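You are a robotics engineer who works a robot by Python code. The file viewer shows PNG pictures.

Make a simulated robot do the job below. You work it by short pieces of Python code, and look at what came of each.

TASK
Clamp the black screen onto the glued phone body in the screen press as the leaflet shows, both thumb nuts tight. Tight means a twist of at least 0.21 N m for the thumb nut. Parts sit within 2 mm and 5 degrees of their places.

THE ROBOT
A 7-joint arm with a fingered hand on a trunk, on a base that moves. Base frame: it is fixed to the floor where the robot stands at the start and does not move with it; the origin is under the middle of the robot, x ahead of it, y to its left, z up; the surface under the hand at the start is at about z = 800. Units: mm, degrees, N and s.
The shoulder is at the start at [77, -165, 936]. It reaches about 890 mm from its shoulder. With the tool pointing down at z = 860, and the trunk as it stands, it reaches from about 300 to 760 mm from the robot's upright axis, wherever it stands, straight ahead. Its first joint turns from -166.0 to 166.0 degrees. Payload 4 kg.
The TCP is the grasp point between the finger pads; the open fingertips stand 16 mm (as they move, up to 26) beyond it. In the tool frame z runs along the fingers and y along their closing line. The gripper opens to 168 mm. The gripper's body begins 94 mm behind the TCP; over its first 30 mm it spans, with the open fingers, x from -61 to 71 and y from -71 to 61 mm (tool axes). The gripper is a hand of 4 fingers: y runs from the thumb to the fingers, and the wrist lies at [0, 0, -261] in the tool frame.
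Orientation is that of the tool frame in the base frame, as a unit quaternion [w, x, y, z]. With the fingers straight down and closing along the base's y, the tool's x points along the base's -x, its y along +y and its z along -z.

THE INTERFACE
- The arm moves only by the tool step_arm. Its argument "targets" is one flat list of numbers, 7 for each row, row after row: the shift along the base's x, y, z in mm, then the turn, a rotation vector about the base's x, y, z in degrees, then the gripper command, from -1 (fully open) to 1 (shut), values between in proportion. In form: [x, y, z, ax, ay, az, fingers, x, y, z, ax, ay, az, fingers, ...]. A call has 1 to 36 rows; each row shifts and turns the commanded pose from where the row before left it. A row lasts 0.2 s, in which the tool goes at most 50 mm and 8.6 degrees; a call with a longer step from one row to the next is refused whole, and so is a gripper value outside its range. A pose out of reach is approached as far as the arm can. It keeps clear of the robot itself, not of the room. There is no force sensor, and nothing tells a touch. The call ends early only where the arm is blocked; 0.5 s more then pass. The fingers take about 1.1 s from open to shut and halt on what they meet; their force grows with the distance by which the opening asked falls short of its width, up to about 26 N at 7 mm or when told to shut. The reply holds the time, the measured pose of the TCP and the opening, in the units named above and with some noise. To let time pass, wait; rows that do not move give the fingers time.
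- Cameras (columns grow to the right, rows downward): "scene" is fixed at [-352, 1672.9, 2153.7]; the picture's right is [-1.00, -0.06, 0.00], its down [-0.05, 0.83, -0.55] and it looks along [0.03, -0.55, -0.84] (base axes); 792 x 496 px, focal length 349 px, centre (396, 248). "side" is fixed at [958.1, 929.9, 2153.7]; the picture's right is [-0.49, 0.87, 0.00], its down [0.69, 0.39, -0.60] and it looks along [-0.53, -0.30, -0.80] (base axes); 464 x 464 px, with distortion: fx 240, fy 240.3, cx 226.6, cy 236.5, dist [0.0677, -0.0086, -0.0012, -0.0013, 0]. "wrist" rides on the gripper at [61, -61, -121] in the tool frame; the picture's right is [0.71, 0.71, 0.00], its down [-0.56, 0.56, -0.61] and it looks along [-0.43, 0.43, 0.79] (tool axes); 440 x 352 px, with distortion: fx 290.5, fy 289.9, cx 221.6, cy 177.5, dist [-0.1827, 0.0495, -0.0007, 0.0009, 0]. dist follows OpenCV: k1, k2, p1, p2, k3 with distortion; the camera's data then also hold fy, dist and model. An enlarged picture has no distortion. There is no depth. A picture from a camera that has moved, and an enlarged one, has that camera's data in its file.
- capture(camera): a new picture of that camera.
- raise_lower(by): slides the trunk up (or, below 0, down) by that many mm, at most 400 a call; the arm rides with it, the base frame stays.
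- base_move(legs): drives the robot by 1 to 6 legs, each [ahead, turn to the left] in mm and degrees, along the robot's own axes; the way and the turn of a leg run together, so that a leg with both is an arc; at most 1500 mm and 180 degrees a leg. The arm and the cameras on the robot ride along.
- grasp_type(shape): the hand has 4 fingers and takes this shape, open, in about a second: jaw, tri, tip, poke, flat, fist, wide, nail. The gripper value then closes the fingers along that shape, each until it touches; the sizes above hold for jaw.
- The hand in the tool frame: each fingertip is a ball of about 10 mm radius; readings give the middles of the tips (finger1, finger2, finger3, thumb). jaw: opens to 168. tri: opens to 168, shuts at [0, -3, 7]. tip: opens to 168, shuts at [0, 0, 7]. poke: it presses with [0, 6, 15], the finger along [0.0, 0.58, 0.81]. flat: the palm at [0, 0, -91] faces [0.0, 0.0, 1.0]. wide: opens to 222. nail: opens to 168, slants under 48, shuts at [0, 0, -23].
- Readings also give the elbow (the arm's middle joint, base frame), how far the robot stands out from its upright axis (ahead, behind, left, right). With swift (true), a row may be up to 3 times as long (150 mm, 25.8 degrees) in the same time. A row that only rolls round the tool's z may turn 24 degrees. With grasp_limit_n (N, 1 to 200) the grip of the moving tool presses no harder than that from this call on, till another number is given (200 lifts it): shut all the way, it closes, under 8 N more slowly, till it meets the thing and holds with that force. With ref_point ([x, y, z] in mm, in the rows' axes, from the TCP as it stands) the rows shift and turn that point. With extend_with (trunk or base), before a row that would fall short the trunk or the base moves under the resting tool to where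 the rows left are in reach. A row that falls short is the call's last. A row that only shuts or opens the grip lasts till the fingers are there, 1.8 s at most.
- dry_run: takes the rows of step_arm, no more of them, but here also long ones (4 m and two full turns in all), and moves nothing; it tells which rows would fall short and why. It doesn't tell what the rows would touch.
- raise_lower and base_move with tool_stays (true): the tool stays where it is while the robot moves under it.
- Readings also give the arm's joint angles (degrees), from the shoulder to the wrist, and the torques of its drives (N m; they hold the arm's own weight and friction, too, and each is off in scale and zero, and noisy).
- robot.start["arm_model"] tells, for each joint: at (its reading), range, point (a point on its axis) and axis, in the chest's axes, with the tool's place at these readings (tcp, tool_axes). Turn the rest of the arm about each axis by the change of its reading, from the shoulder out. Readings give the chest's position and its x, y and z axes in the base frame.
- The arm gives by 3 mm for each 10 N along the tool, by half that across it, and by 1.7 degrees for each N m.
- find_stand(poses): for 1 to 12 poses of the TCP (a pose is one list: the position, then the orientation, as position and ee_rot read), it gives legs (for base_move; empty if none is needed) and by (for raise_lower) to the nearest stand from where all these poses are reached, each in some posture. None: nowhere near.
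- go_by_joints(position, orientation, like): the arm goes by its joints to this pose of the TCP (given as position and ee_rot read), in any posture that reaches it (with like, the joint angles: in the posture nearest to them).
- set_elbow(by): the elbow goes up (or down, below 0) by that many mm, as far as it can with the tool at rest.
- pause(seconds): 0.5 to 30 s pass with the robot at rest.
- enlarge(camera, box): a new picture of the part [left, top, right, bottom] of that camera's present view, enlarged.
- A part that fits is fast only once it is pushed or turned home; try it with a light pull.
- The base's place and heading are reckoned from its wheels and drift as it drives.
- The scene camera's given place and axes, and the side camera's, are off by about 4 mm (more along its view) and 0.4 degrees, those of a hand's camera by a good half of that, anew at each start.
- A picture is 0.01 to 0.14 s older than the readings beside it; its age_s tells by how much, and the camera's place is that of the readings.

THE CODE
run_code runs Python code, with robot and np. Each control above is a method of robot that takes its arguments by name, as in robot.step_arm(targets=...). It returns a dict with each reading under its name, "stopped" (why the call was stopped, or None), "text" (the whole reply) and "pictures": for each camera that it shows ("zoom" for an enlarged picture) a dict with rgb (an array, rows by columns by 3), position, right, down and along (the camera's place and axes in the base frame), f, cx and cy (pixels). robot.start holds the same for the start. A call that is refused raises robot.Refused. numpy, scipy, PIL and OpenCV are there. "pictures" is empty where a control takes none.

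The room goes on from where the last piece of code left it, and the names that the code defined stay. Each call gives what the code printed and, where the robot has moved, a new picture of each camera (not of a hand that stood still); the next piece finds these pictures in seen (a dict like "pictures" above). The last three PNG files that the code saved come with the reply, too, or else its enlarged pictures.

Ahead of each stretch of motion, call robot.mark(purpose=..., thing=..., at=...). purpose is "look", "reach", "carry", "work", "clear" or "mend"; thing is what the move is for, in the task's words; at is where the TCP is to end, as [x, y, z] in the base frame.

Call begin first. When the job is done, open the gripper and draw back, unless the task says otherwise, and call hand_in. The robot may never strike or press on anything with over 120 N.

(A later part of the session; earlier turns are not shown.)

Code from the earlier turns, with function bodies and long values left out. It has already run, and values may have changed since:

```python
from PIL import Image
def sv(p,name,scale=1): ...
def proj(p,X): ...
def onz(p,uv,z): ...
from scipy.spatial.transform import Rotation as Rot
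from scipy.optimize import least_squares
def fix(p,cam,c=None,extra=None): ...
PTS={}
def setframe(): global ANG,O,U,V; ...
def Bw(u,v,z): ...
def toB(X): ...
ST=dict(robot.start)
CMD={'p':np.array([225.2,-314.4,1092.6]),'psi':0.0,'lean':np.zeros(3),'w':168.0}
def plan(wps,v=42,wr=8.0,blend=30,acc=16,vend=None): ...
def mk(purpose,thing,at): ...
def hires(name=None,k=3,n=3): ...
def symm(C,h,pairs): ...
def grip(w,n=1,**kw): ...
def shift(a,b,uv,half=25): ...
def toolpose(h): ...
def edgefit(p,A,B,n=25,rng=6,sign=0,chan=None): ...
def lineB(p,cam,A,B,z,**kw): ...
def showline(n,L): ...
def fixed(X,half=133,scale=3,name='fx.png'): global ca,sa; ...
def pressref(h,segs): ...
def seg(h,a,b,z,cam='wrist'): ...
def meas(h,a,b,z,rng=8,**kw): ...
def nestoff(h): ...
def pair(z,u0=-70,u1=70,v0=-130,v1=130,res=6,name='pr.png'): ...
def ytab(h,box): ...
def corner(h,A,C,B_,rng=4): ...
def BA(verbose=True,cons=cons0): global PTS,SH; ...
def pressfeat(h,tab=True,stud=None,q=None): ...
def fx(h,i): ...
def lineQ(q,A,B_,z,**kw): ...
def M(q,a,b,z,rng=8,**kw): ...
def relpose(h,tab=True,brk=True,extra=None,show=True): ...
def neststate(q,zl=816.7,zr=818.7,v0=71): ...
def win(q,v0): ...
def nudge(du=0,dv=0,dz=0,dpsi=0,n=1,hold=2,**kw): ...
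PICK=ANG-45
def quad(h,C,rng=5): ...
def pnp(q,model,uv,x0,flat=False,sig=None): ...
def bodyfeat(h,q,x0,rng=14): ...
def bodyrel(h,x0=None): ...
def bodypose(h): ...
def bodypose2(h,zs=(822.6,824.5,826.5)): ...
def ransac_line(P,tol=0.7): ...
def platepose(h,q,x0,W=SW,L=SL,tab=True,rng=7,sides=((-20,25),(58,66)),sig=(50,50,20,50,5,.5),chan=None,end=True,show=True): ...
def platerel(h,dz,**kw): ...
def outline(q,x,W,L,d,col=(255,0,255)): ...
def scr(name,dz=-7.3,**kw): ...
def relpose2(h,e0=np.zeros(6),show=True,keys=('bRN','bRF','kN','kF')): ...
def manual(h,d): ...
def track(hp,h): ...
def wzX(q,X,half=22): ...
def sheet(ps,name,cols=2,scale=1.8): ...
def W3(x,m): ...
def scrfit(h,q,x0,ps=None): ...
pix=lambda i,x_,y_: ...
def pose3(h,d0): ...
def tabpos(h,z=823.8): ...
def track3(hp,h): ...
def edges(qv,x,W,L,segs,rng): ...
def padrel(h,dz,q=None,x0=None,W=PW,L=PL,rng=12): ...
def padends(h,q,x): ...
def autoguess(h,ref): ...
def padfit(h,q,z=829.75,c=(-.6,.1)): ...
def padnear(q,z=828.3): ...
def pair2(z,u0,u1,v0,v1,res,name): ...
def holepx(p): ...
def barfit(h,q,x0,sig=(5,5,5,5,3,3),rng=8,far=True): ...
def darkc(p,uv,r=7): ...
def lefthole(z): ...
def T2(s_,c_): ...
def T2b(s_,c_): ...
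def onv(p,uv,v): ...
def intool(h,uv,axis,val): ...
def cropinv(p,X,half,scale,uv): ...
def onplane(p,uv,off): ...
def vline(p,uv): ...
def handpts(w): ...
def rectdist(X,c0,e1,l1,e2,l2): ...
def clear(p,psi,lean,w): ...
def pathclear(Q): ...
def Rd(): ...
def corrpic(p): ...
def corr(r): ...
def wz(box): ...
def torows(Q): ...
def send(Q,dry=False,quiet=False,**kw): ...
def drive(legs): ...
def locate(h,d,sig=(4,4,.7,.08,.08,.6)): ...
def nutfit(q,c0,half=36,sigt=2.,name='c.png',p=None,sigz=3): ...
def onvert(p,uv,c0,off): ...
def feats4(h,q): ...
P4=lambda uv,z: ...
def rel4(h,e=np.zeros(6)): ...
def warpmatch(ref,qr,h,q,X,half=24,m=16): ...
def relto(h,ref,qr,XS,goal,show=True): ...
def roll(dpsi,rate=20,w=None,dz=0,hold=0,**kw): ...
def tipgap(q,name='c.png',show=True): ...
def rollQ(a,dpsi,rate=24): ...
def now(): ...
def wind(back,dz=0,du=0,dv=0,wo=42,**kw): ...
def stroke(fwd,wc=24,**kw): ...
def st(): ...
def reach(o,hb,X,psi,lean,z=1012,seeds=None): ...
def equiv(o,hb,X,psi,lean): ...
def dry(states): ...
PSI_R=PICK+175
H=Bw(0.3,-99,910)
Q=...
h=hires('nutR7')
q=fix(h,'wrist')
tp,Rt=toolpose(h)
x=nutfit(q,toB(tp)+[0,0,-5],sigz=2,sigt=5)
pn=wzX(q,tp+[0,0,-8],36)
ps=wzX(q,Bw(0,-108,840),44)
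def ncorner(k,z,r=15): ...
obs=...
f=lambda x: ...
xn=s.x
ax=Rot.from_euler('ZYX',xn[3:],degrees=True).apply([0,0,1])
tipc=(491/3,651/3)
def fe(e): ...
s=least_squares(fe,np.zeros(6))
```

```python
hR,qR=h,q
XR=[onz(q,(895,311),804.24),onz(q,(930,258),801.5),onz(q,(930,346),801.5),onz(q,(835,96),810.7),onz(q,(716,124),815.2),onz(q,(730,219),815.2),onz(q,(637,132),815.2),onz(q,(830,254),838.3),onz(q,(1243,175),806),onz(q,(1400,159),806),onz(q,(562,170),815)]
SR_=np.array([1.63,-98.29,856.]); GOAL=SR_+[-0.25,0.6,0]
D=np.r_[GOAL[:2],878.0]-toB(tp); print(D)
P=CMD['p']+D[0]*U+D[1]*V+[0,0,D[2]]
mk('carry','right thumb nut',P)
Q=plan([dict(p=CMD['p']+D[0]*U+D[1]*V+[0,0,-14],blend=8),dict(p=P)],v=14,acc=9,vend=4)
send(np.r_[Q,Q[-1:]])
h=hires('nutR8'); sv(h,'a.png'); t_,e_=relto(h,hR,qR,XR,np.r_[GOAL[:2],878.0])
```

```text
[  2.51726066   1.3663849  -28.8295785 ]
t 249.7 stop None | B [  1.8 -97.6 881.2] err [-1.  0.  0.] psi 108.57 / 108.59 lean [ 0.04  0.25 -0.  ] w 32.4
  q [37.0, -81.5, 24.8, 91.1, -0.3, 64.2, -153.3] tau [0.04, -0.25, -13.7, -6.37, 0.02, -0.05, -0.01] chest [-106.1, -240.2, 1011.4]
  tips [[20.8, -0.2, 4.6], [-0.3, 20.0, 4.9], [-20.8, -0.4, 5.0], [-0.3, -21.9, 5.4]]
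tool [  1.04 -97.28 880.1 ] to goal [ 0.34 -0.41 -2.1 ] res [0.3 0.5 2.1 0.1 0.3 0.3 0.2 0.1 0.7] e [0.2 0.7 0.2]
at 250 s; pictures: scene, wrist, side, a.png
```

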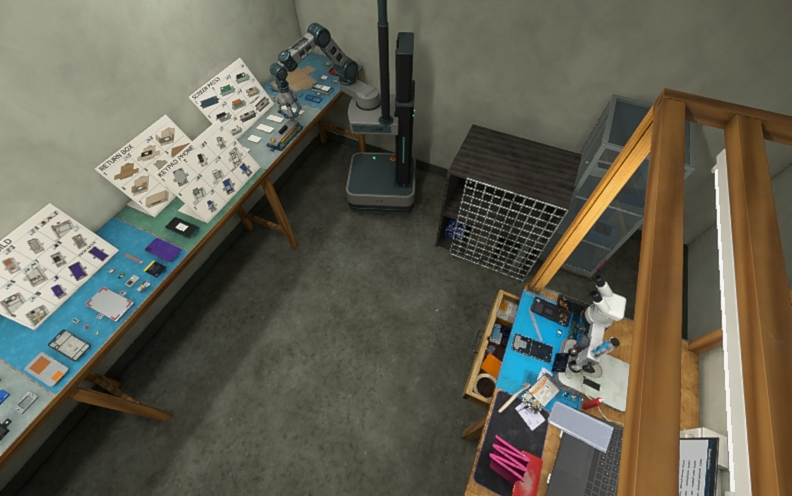

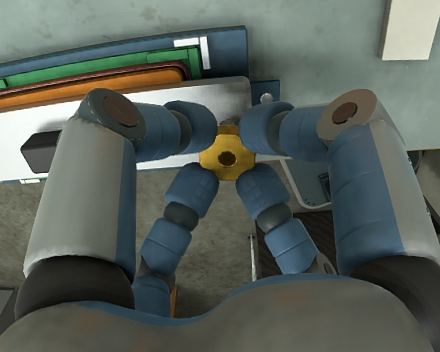

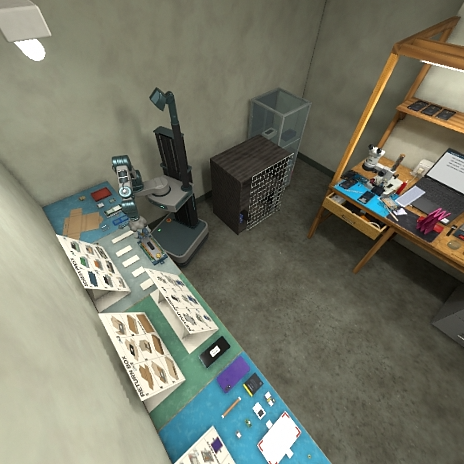

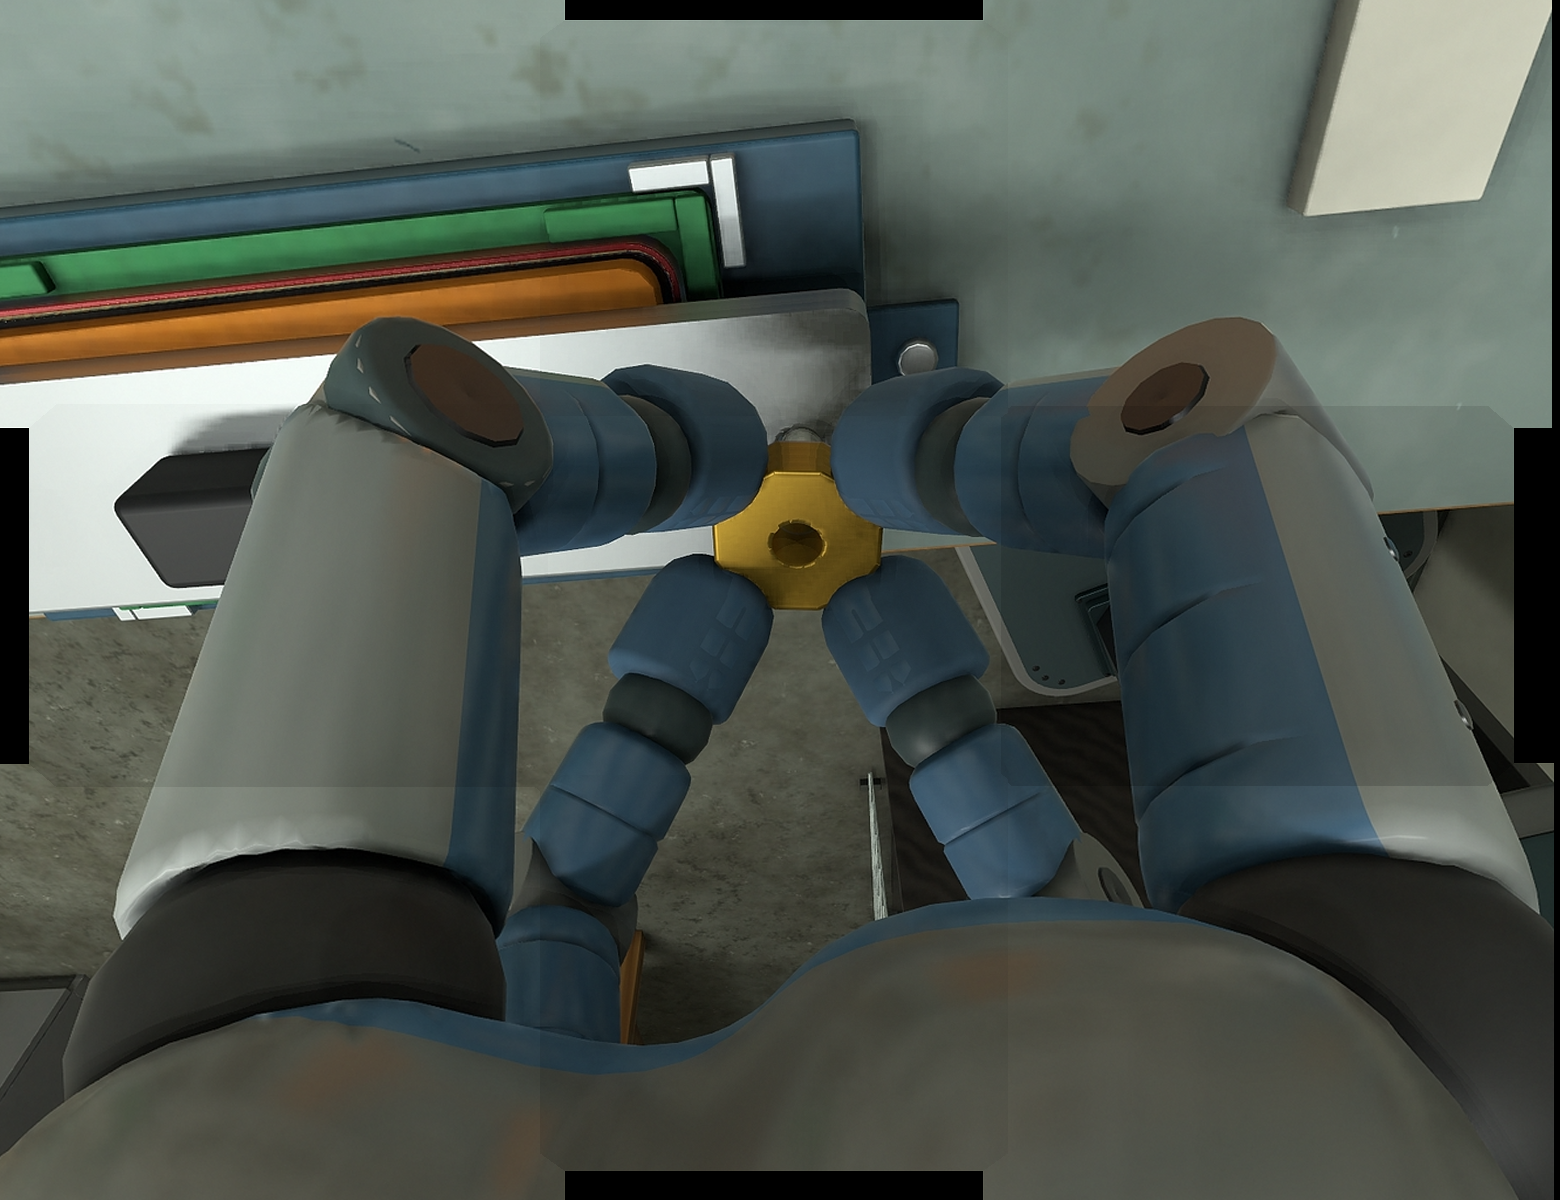

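```python
mk('carry','right thumb nut',CMD['p']+[0,0,-17])
nudge(0.3,-0.5,-10,n=4,hold=1)
h=hires('nutR9'); sv(h,'a.png'); t_,e_=relto(h,hR,qR,XR,np.r_[GOAL[:2],863.0]); p=tipgap(fix(h,'wrist'))
```

```text
t 251.2 stop None | B [  1.7 -98.  872. ] err [-1.4  0.2  0.8] psi 108.57 / 108.59 lean [ 0.04  0.25 -0.  ] w 32.7
  q [37.3, -81.7, 25.6, 92.0, -0.3, 62.5, -153.4] tau [0.06, -0.15, -14.08, -6.34, 0.07, 0.04, -0.04] chest [-106.1, -240.2, 1011.4]
  tips [[20.8, -0.2, 4.6], [-0.3, 20.0, 4.9], [-20.8, -0.4, 5.0], [-0.3, -21.9, 5.4]]
tool [  1.7  -97.64 869.64] to goal [-0.32 -0.05 -6.64] res [0.1 1.  3.8 0.1 0.5 0.3 0.6 0.2 0.9] e [1.  1.6 0.6]
at 251 s; pictures: scene, wrist, side, a.png, c.png
```

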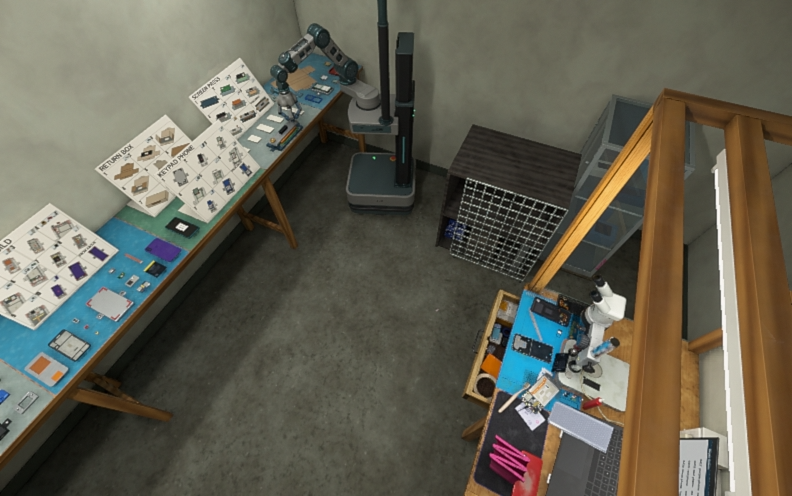

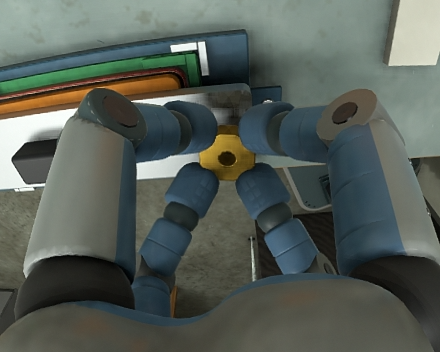

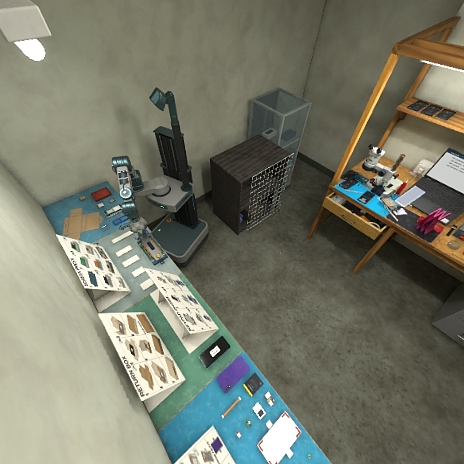

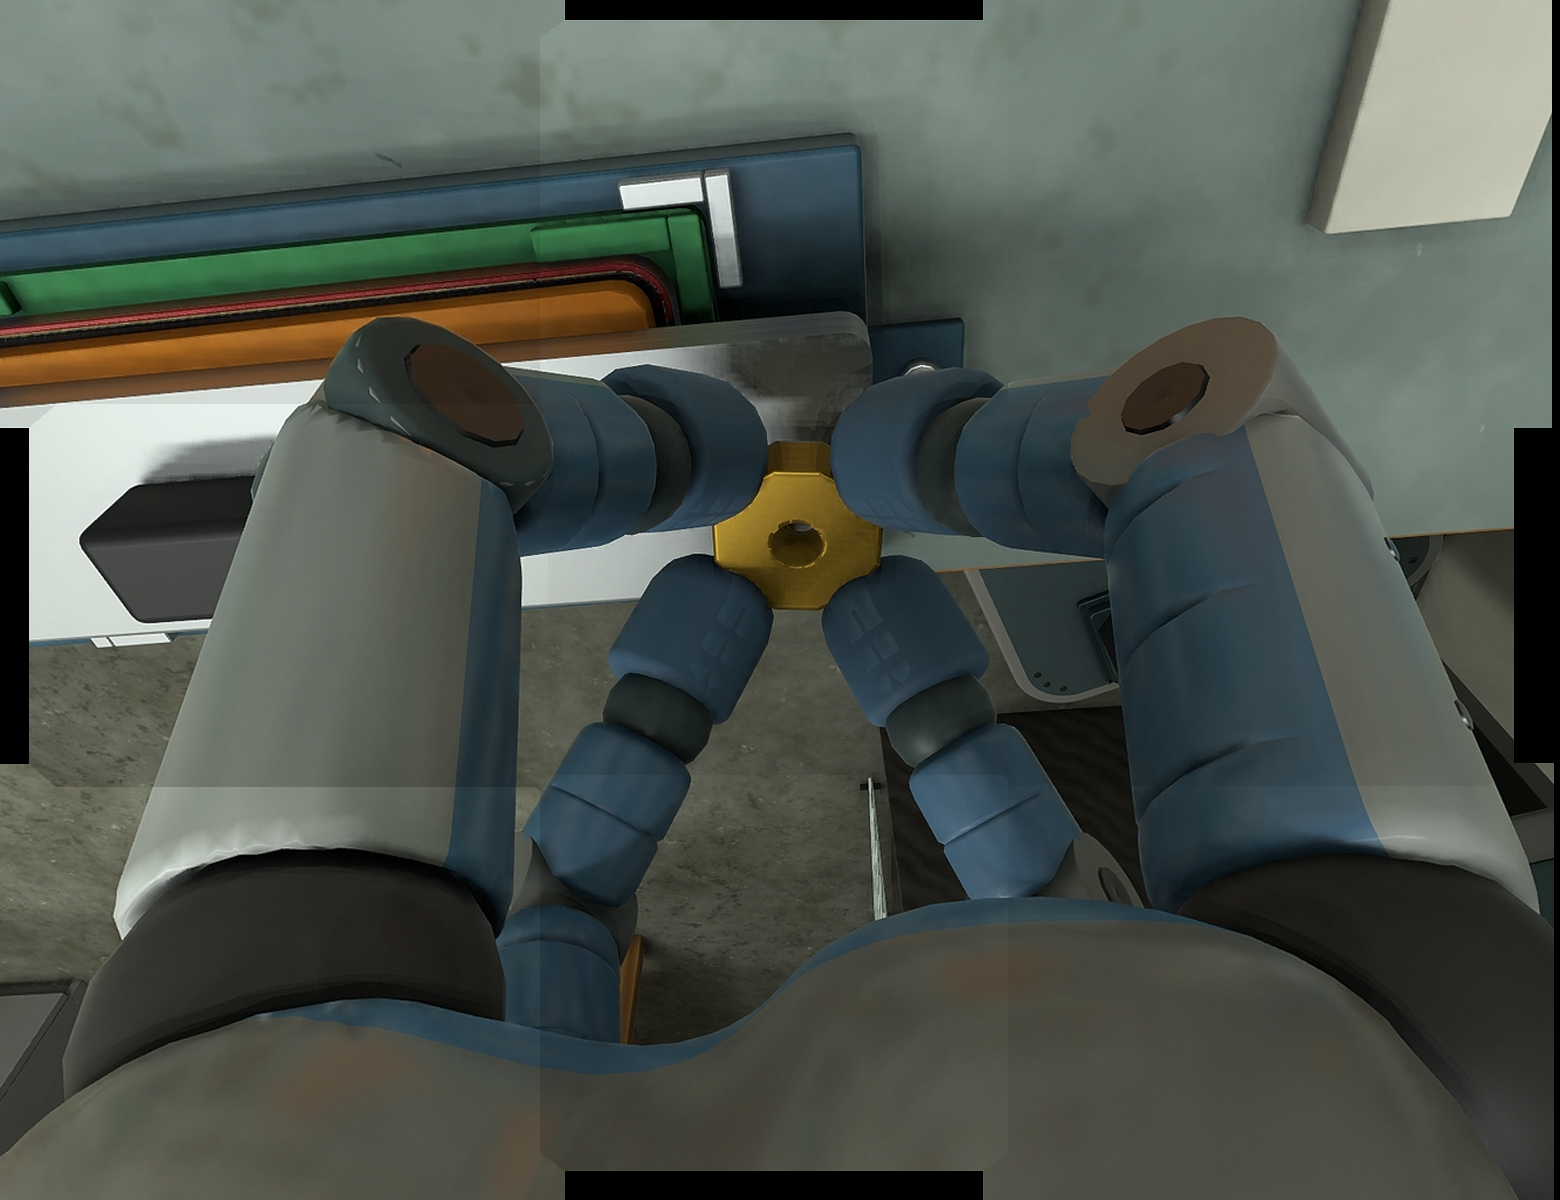

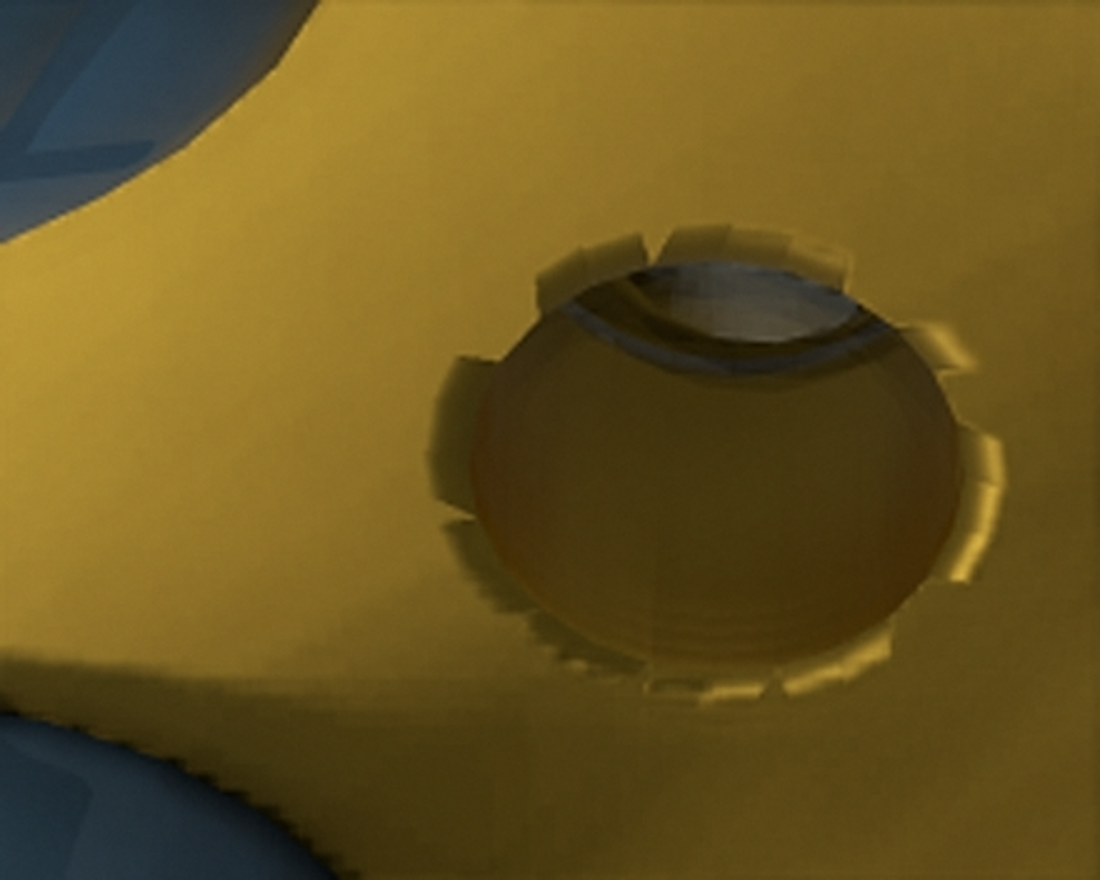

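```python
nudge(-0.1,-0.6,-7.2,n=4,hold=1)
h=hires('nutR10'); t_,e_=relto(h,hR,qR,XR,np.r_[SR_[:2],863.0]); p=tipgap(fix(h,'wrist'))
```

```text
t 252.7 stop None | B [  1. -97. 864.] err [-2.   1.8  0. ] psi 108.5 / 108.59 lean [ 0.04  0.25 -0.  ] w 33.3
  q [37.5, -81.9, 26.2, 92.6, -0.4, 61.3, -153.3] tau [-0.45, -0.03, -14.31, -7.26, 0.0, -0.52, -0.02] chest [-106.3, -240.4, 1011.3]
  tips [[20.8, -0.2, 4.6], [-0.4, 20.6, 3.3], [-20.1, 0.4, 4.3], [0.6, -20.6, 4.2]]
tool [  1.54 -98.27 863.39] to goal [ 0.09 -0.02 -0.39] res [1.  4.7 0.3 0.8 0.2 0.9 0.5] e [ 0.7  1.6 -0.1]
at 253 s; pictures: scene, wrist, side, c.png
```

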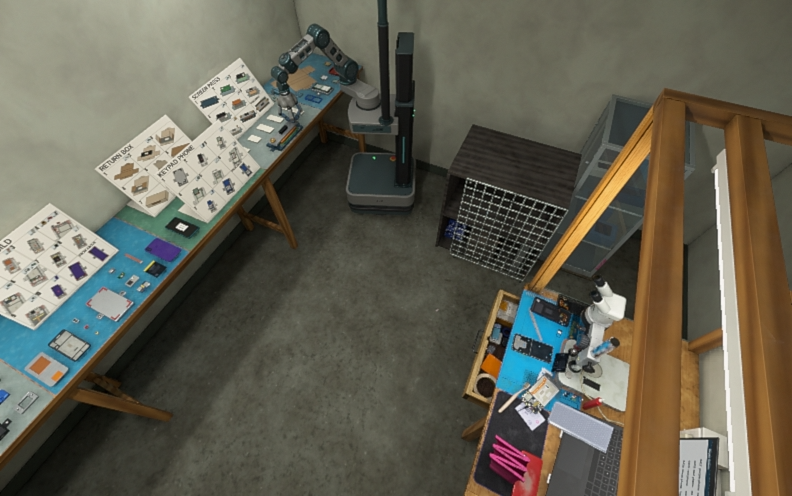

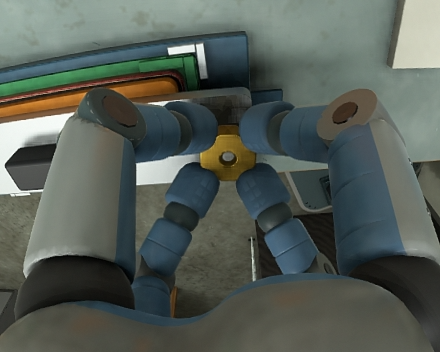

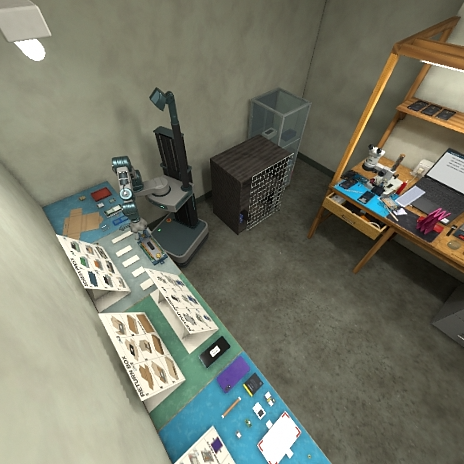

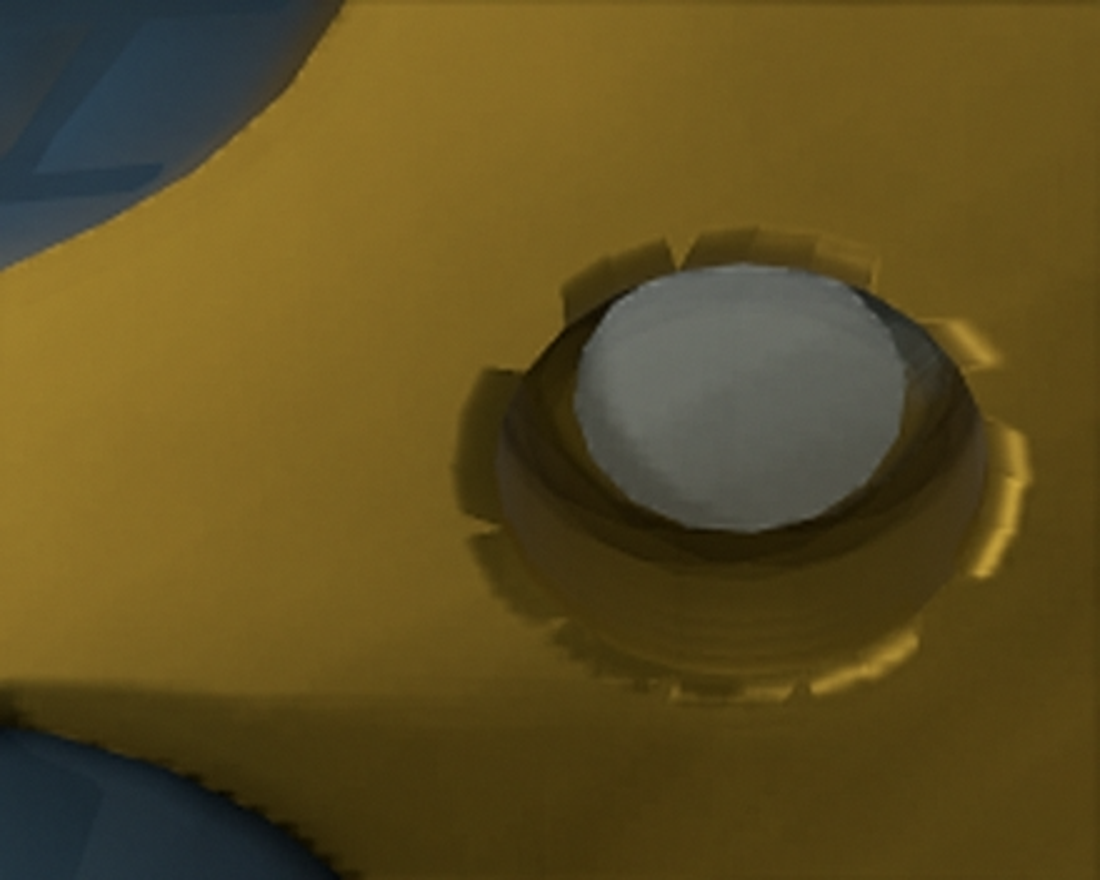

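```python
def stroke(fwd,wc=24,dz=0,**kw):
    a=now(); Q=[a.copy()]
    if a[7]!=wc: a[7]=wc; Q.append(a.copy()); Q.append(a.copy())
    R_=rollQ(a,-fwd)
    for x in R_: x[2]+=dz*(a[3]-x[3])/fwd
    return send(np.array(Q+R_),quiet=True,**kw)
mk('work','right thumb nut',CMD['p']+[0,0,-4.5])
stroke(310,dz=-1.0); st(); print(ST['fingertips'])
h=hires('nutR11'); p=tipgap(fix(h,'wrist'))
```

```text
t 256.1 B [  0.8 -99.  863.1] cmd [  3.  -98.7 863. ] psi -201.6 / -201.4 w 32.7 q [30.9, -74.8, 22.6, 98.7, 0.0, 58.8, 156.1] tau [-1.51, -0.73, -13.28, -6.58, -0.51, -0.43, 0.0] chest z 1014.1
[[20.8, -0.2, 4.6], [0.5, 20.0, 4.1], [-20.1, 0.4, 4.3], [0.2, -21.0, 5.1]]
at 256 s; pictures: scene, wrist, side, c.png
```

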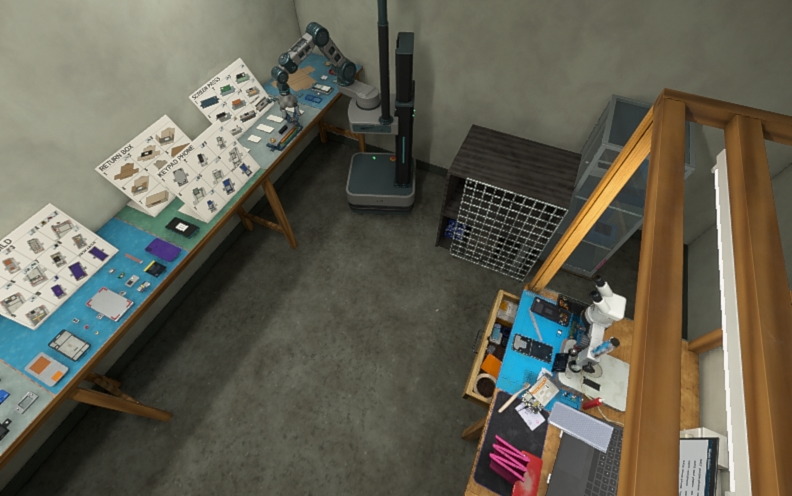

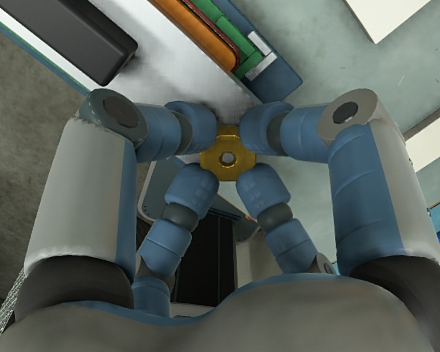

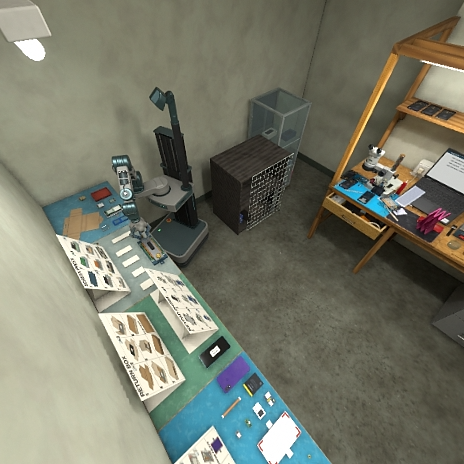

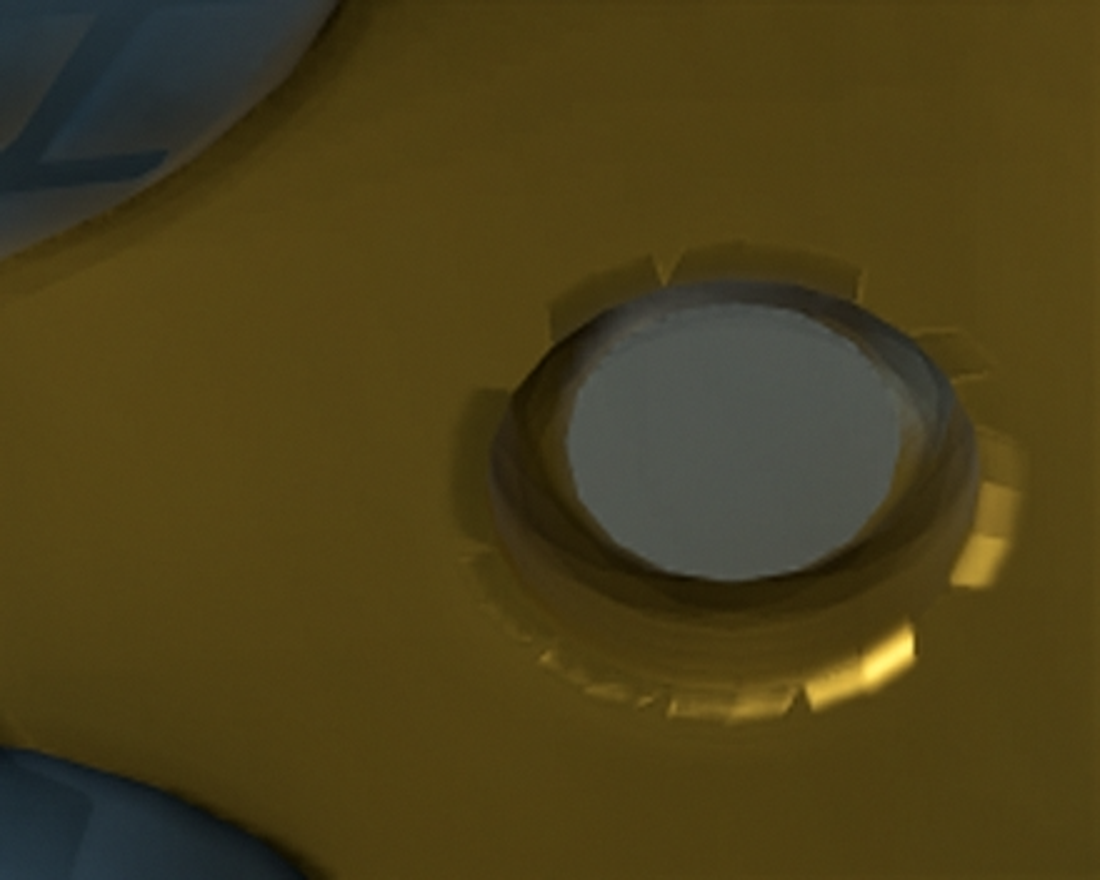

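```python
wind(300); st()
h=hires('nutR12'); t_,e_=relto(h,hR,qR,XR,np.r_[SR_[:2],863.0])
stroke(300,dz=-.9); st(); print(ST['fingertips'])
h=hires('nutR13'); p=tipgap(fix(h,'wrist'))
```

```text
t 260.2 B [  0.4 -97.4 863.3] cmd [  3.  -98.7 863. ] psi 98.8 / 98.6 w 42.0 q [36.9, -81.4, 25.7, 93.1, -0.5, 61.0, -143.4] tau [-0.38, -0.04, -13.95, -6.31, 0.14, 0.07, 0.01] chest z 1009.3
tool [  1.06 -97.58 861.12] to goal [ 0.57 -0.71  1.88] res [2.  3.9 0.7 1.1 0.6 2.5 0.5 0.5] e [-0.3  1.3 -1.4]
t 264.3 B [  2.1 -99.4 860.3] cmd [  3.  -98.7 862.1] psi -201.4 / -201.4 w 28.8 q [32.1, -76.4, 23.6, 97.4, 0.2, 59.3, 156.1] tau [-0.36, -0.47, -14.72, -7.03, -0.34, -0.36, 0.04] chest z 1011.3
[[22.3, 0.1, 4.8], [-0.1, 21.3, 4.6], [-20.3, -0.2, 5.6], [-0.7, -21.0, 4.8]]
at 264 s; pictures: scene, wrist, side, c.png
```

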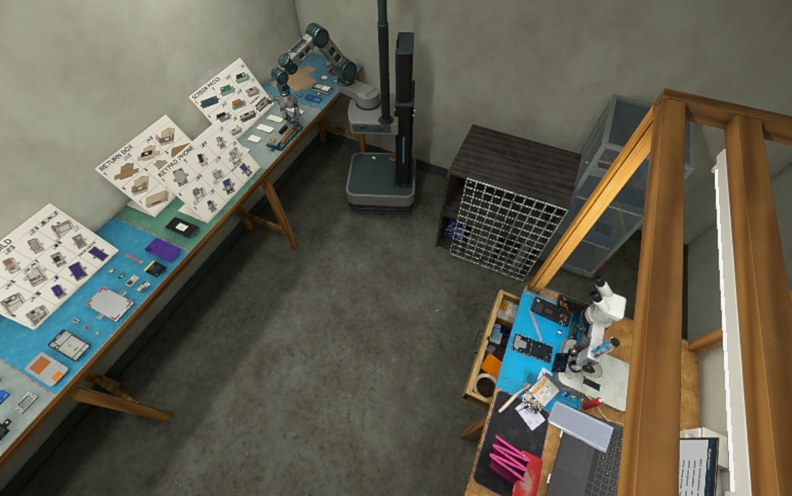

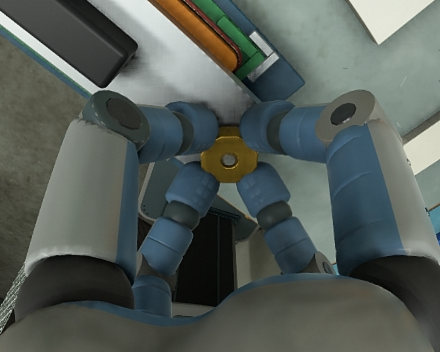

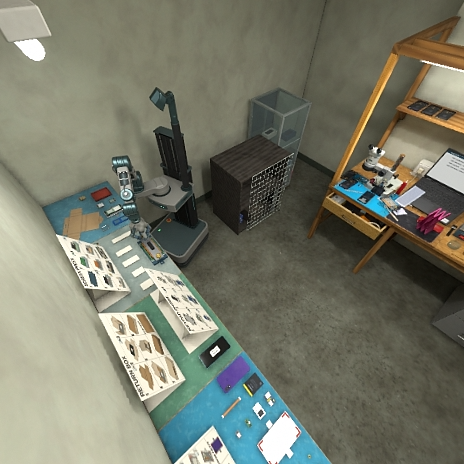

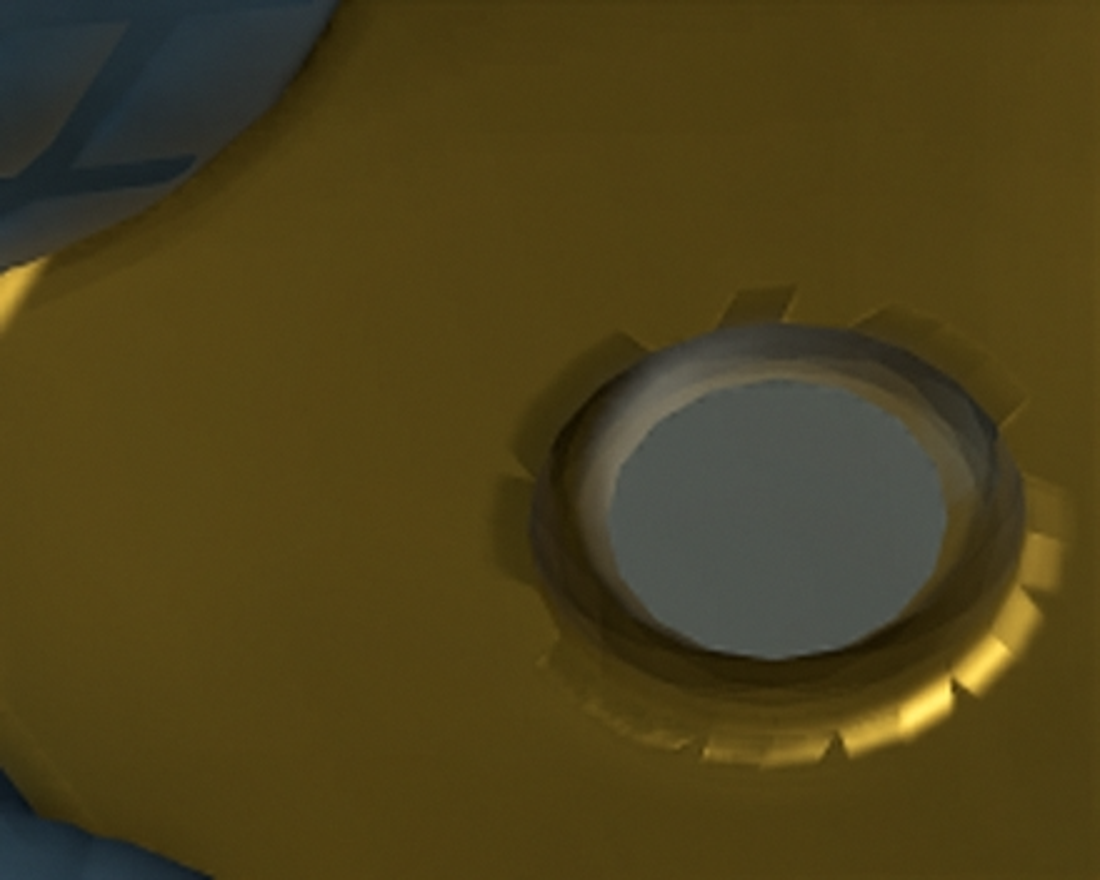

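```python
for k in range(2):
    wind(300,dv=-0.3 if k==0 else 0); stroke(300,dz=-.5); st(); print(ST['fingertips'])
h=hires('nutR14'); p=tipgap(fix(h,'wrist'))
```

```text
t 272.7 B [  2.3 -99.1 859.3] cmd [  3.  -99.  861.6] psi -201.6 / -201.4 w 29.8 q [32.1, -76.4, 24.0, 97.2, 0.3, 59.4, 156.1] tau [-1.23, -0.44, -15.03, -7.35, -0.18, -0.25, 0.05] chest z 1011.9
[[22.2, 0.0, 6.2], [-0.6, 21.1, 6.0], [-22.1, 0.2, 4.6], [-0.5, -22.3, 5.3]]
t 281.1 B [  1.3 -99.4 859.9] cmd [  3.  -99.  861.1] psi -201.9 / -201.4 w 27.8 q [31.8, -76.2, 23.6, 97.8, 0.4, 59.0, 156.4] tau [-1.82, -0.72, -14.35, -7.95, -0.43, -0.61, 0.01] chest z 1012.2
[[20.8, 0.2, 5.7], [0.0, 21.1, 5.6], [-20.0, 0.2, 4.5], [0.6, -20.7, 5.7]]
at 284 s; pictures: scene, wrist, side, c.png
```

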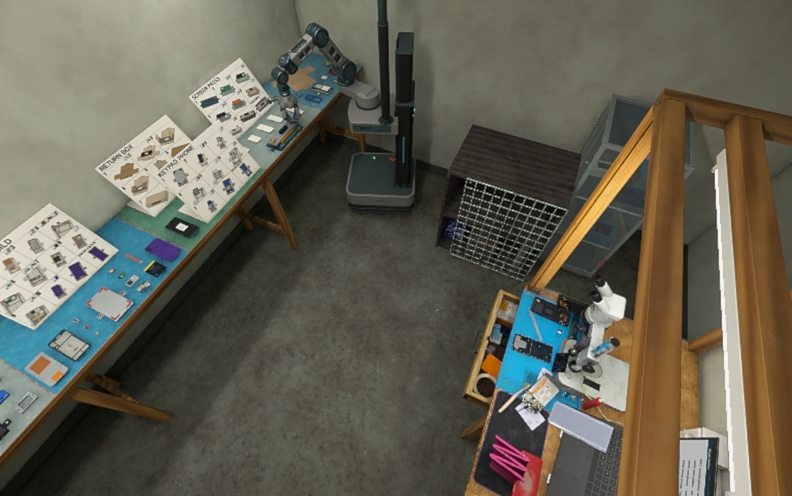

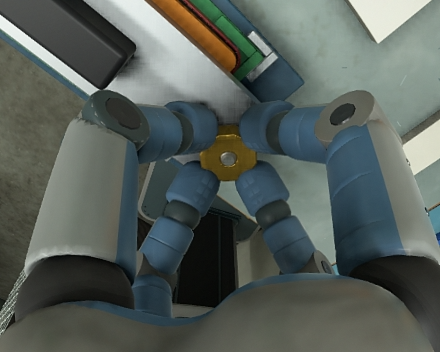

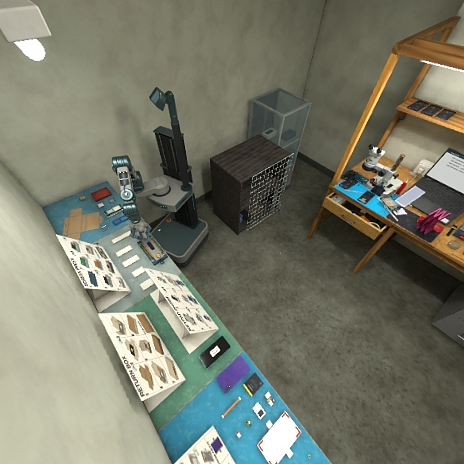

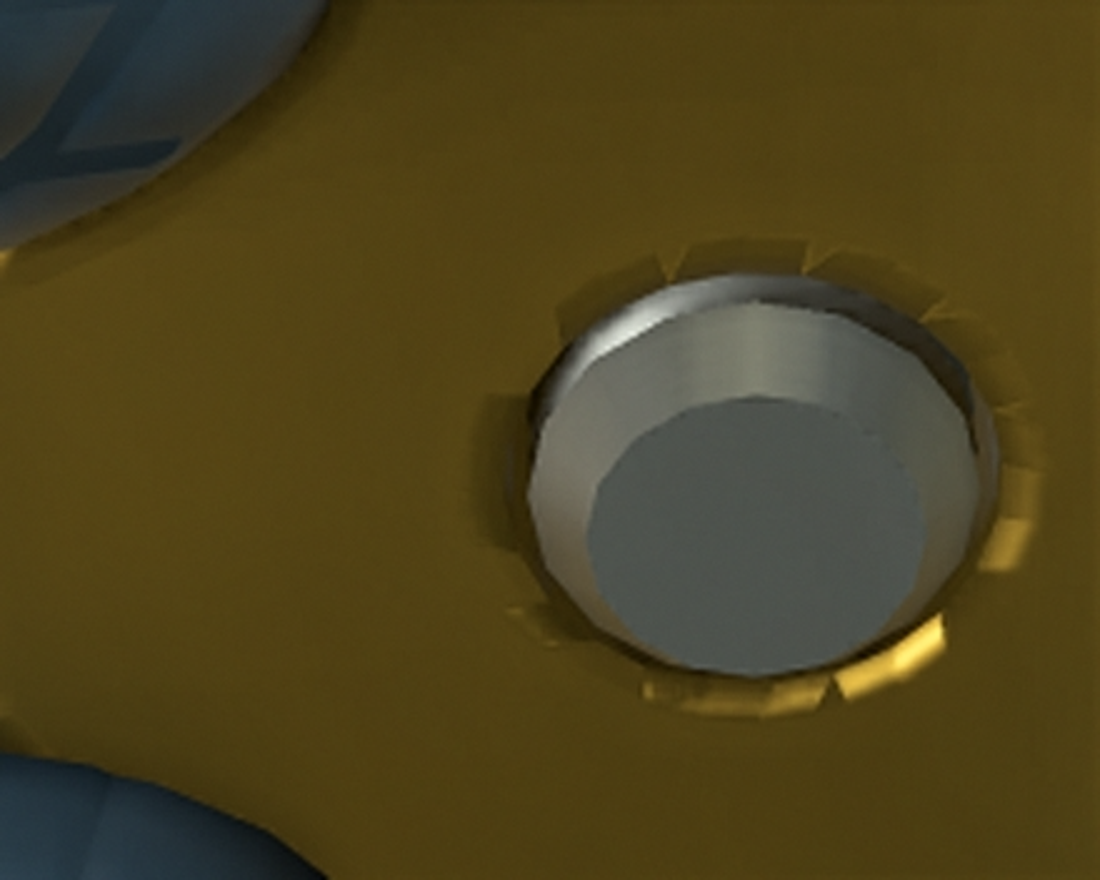

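```python
wind(300,dv=0.3); stroke(240,dz=-.4); st()
stroke(60); st()
if abs(ST['joint torques'][6])<.13:
    wind(300); st()
    for k in range(5):
        stroke(30); st()
        if abs(ST['joint torques'][6])>.13: break
print(ST['fingertips'])
h=hires('nutR15'); sv(h,'a.png'); p=tipgap(fix(h,'wrist'))
```

```text
t 295.4 B [  0.5 -99.8 859.9] cmd [  3.  -98.7 860.7] psi -141.0 / -141.4 w 29.4 q [33.7, -78.4, 24.7, 96.2, 0.7, 59.6, 95.5] tau [-1.36, -0.54, -15.35, -8.21, -0.22, -0.23, 0.35] chest z 1012.8
t 296.3 B [  2.3 -99.3 861.2] cmd [  3.  -98.7 860.7] psi -200.9 / -201.4 w 29.2 q [30.4, -74.5, 22.5, 99.1, 0.1, 58.5, 155.6] tau [-1.28, -0.11, -13.19, -6.7, -0.26, -0.16, 0.13] chest z 1012.8
[[22.1, 0.9, 5.5], [0.0, 20.7, 6.1], [-19.7, 0.3, 5.0], [0.0, -21.9, 5.9]]
at 296 s; pictures: scene, wrist, side, a.png, c.png
```

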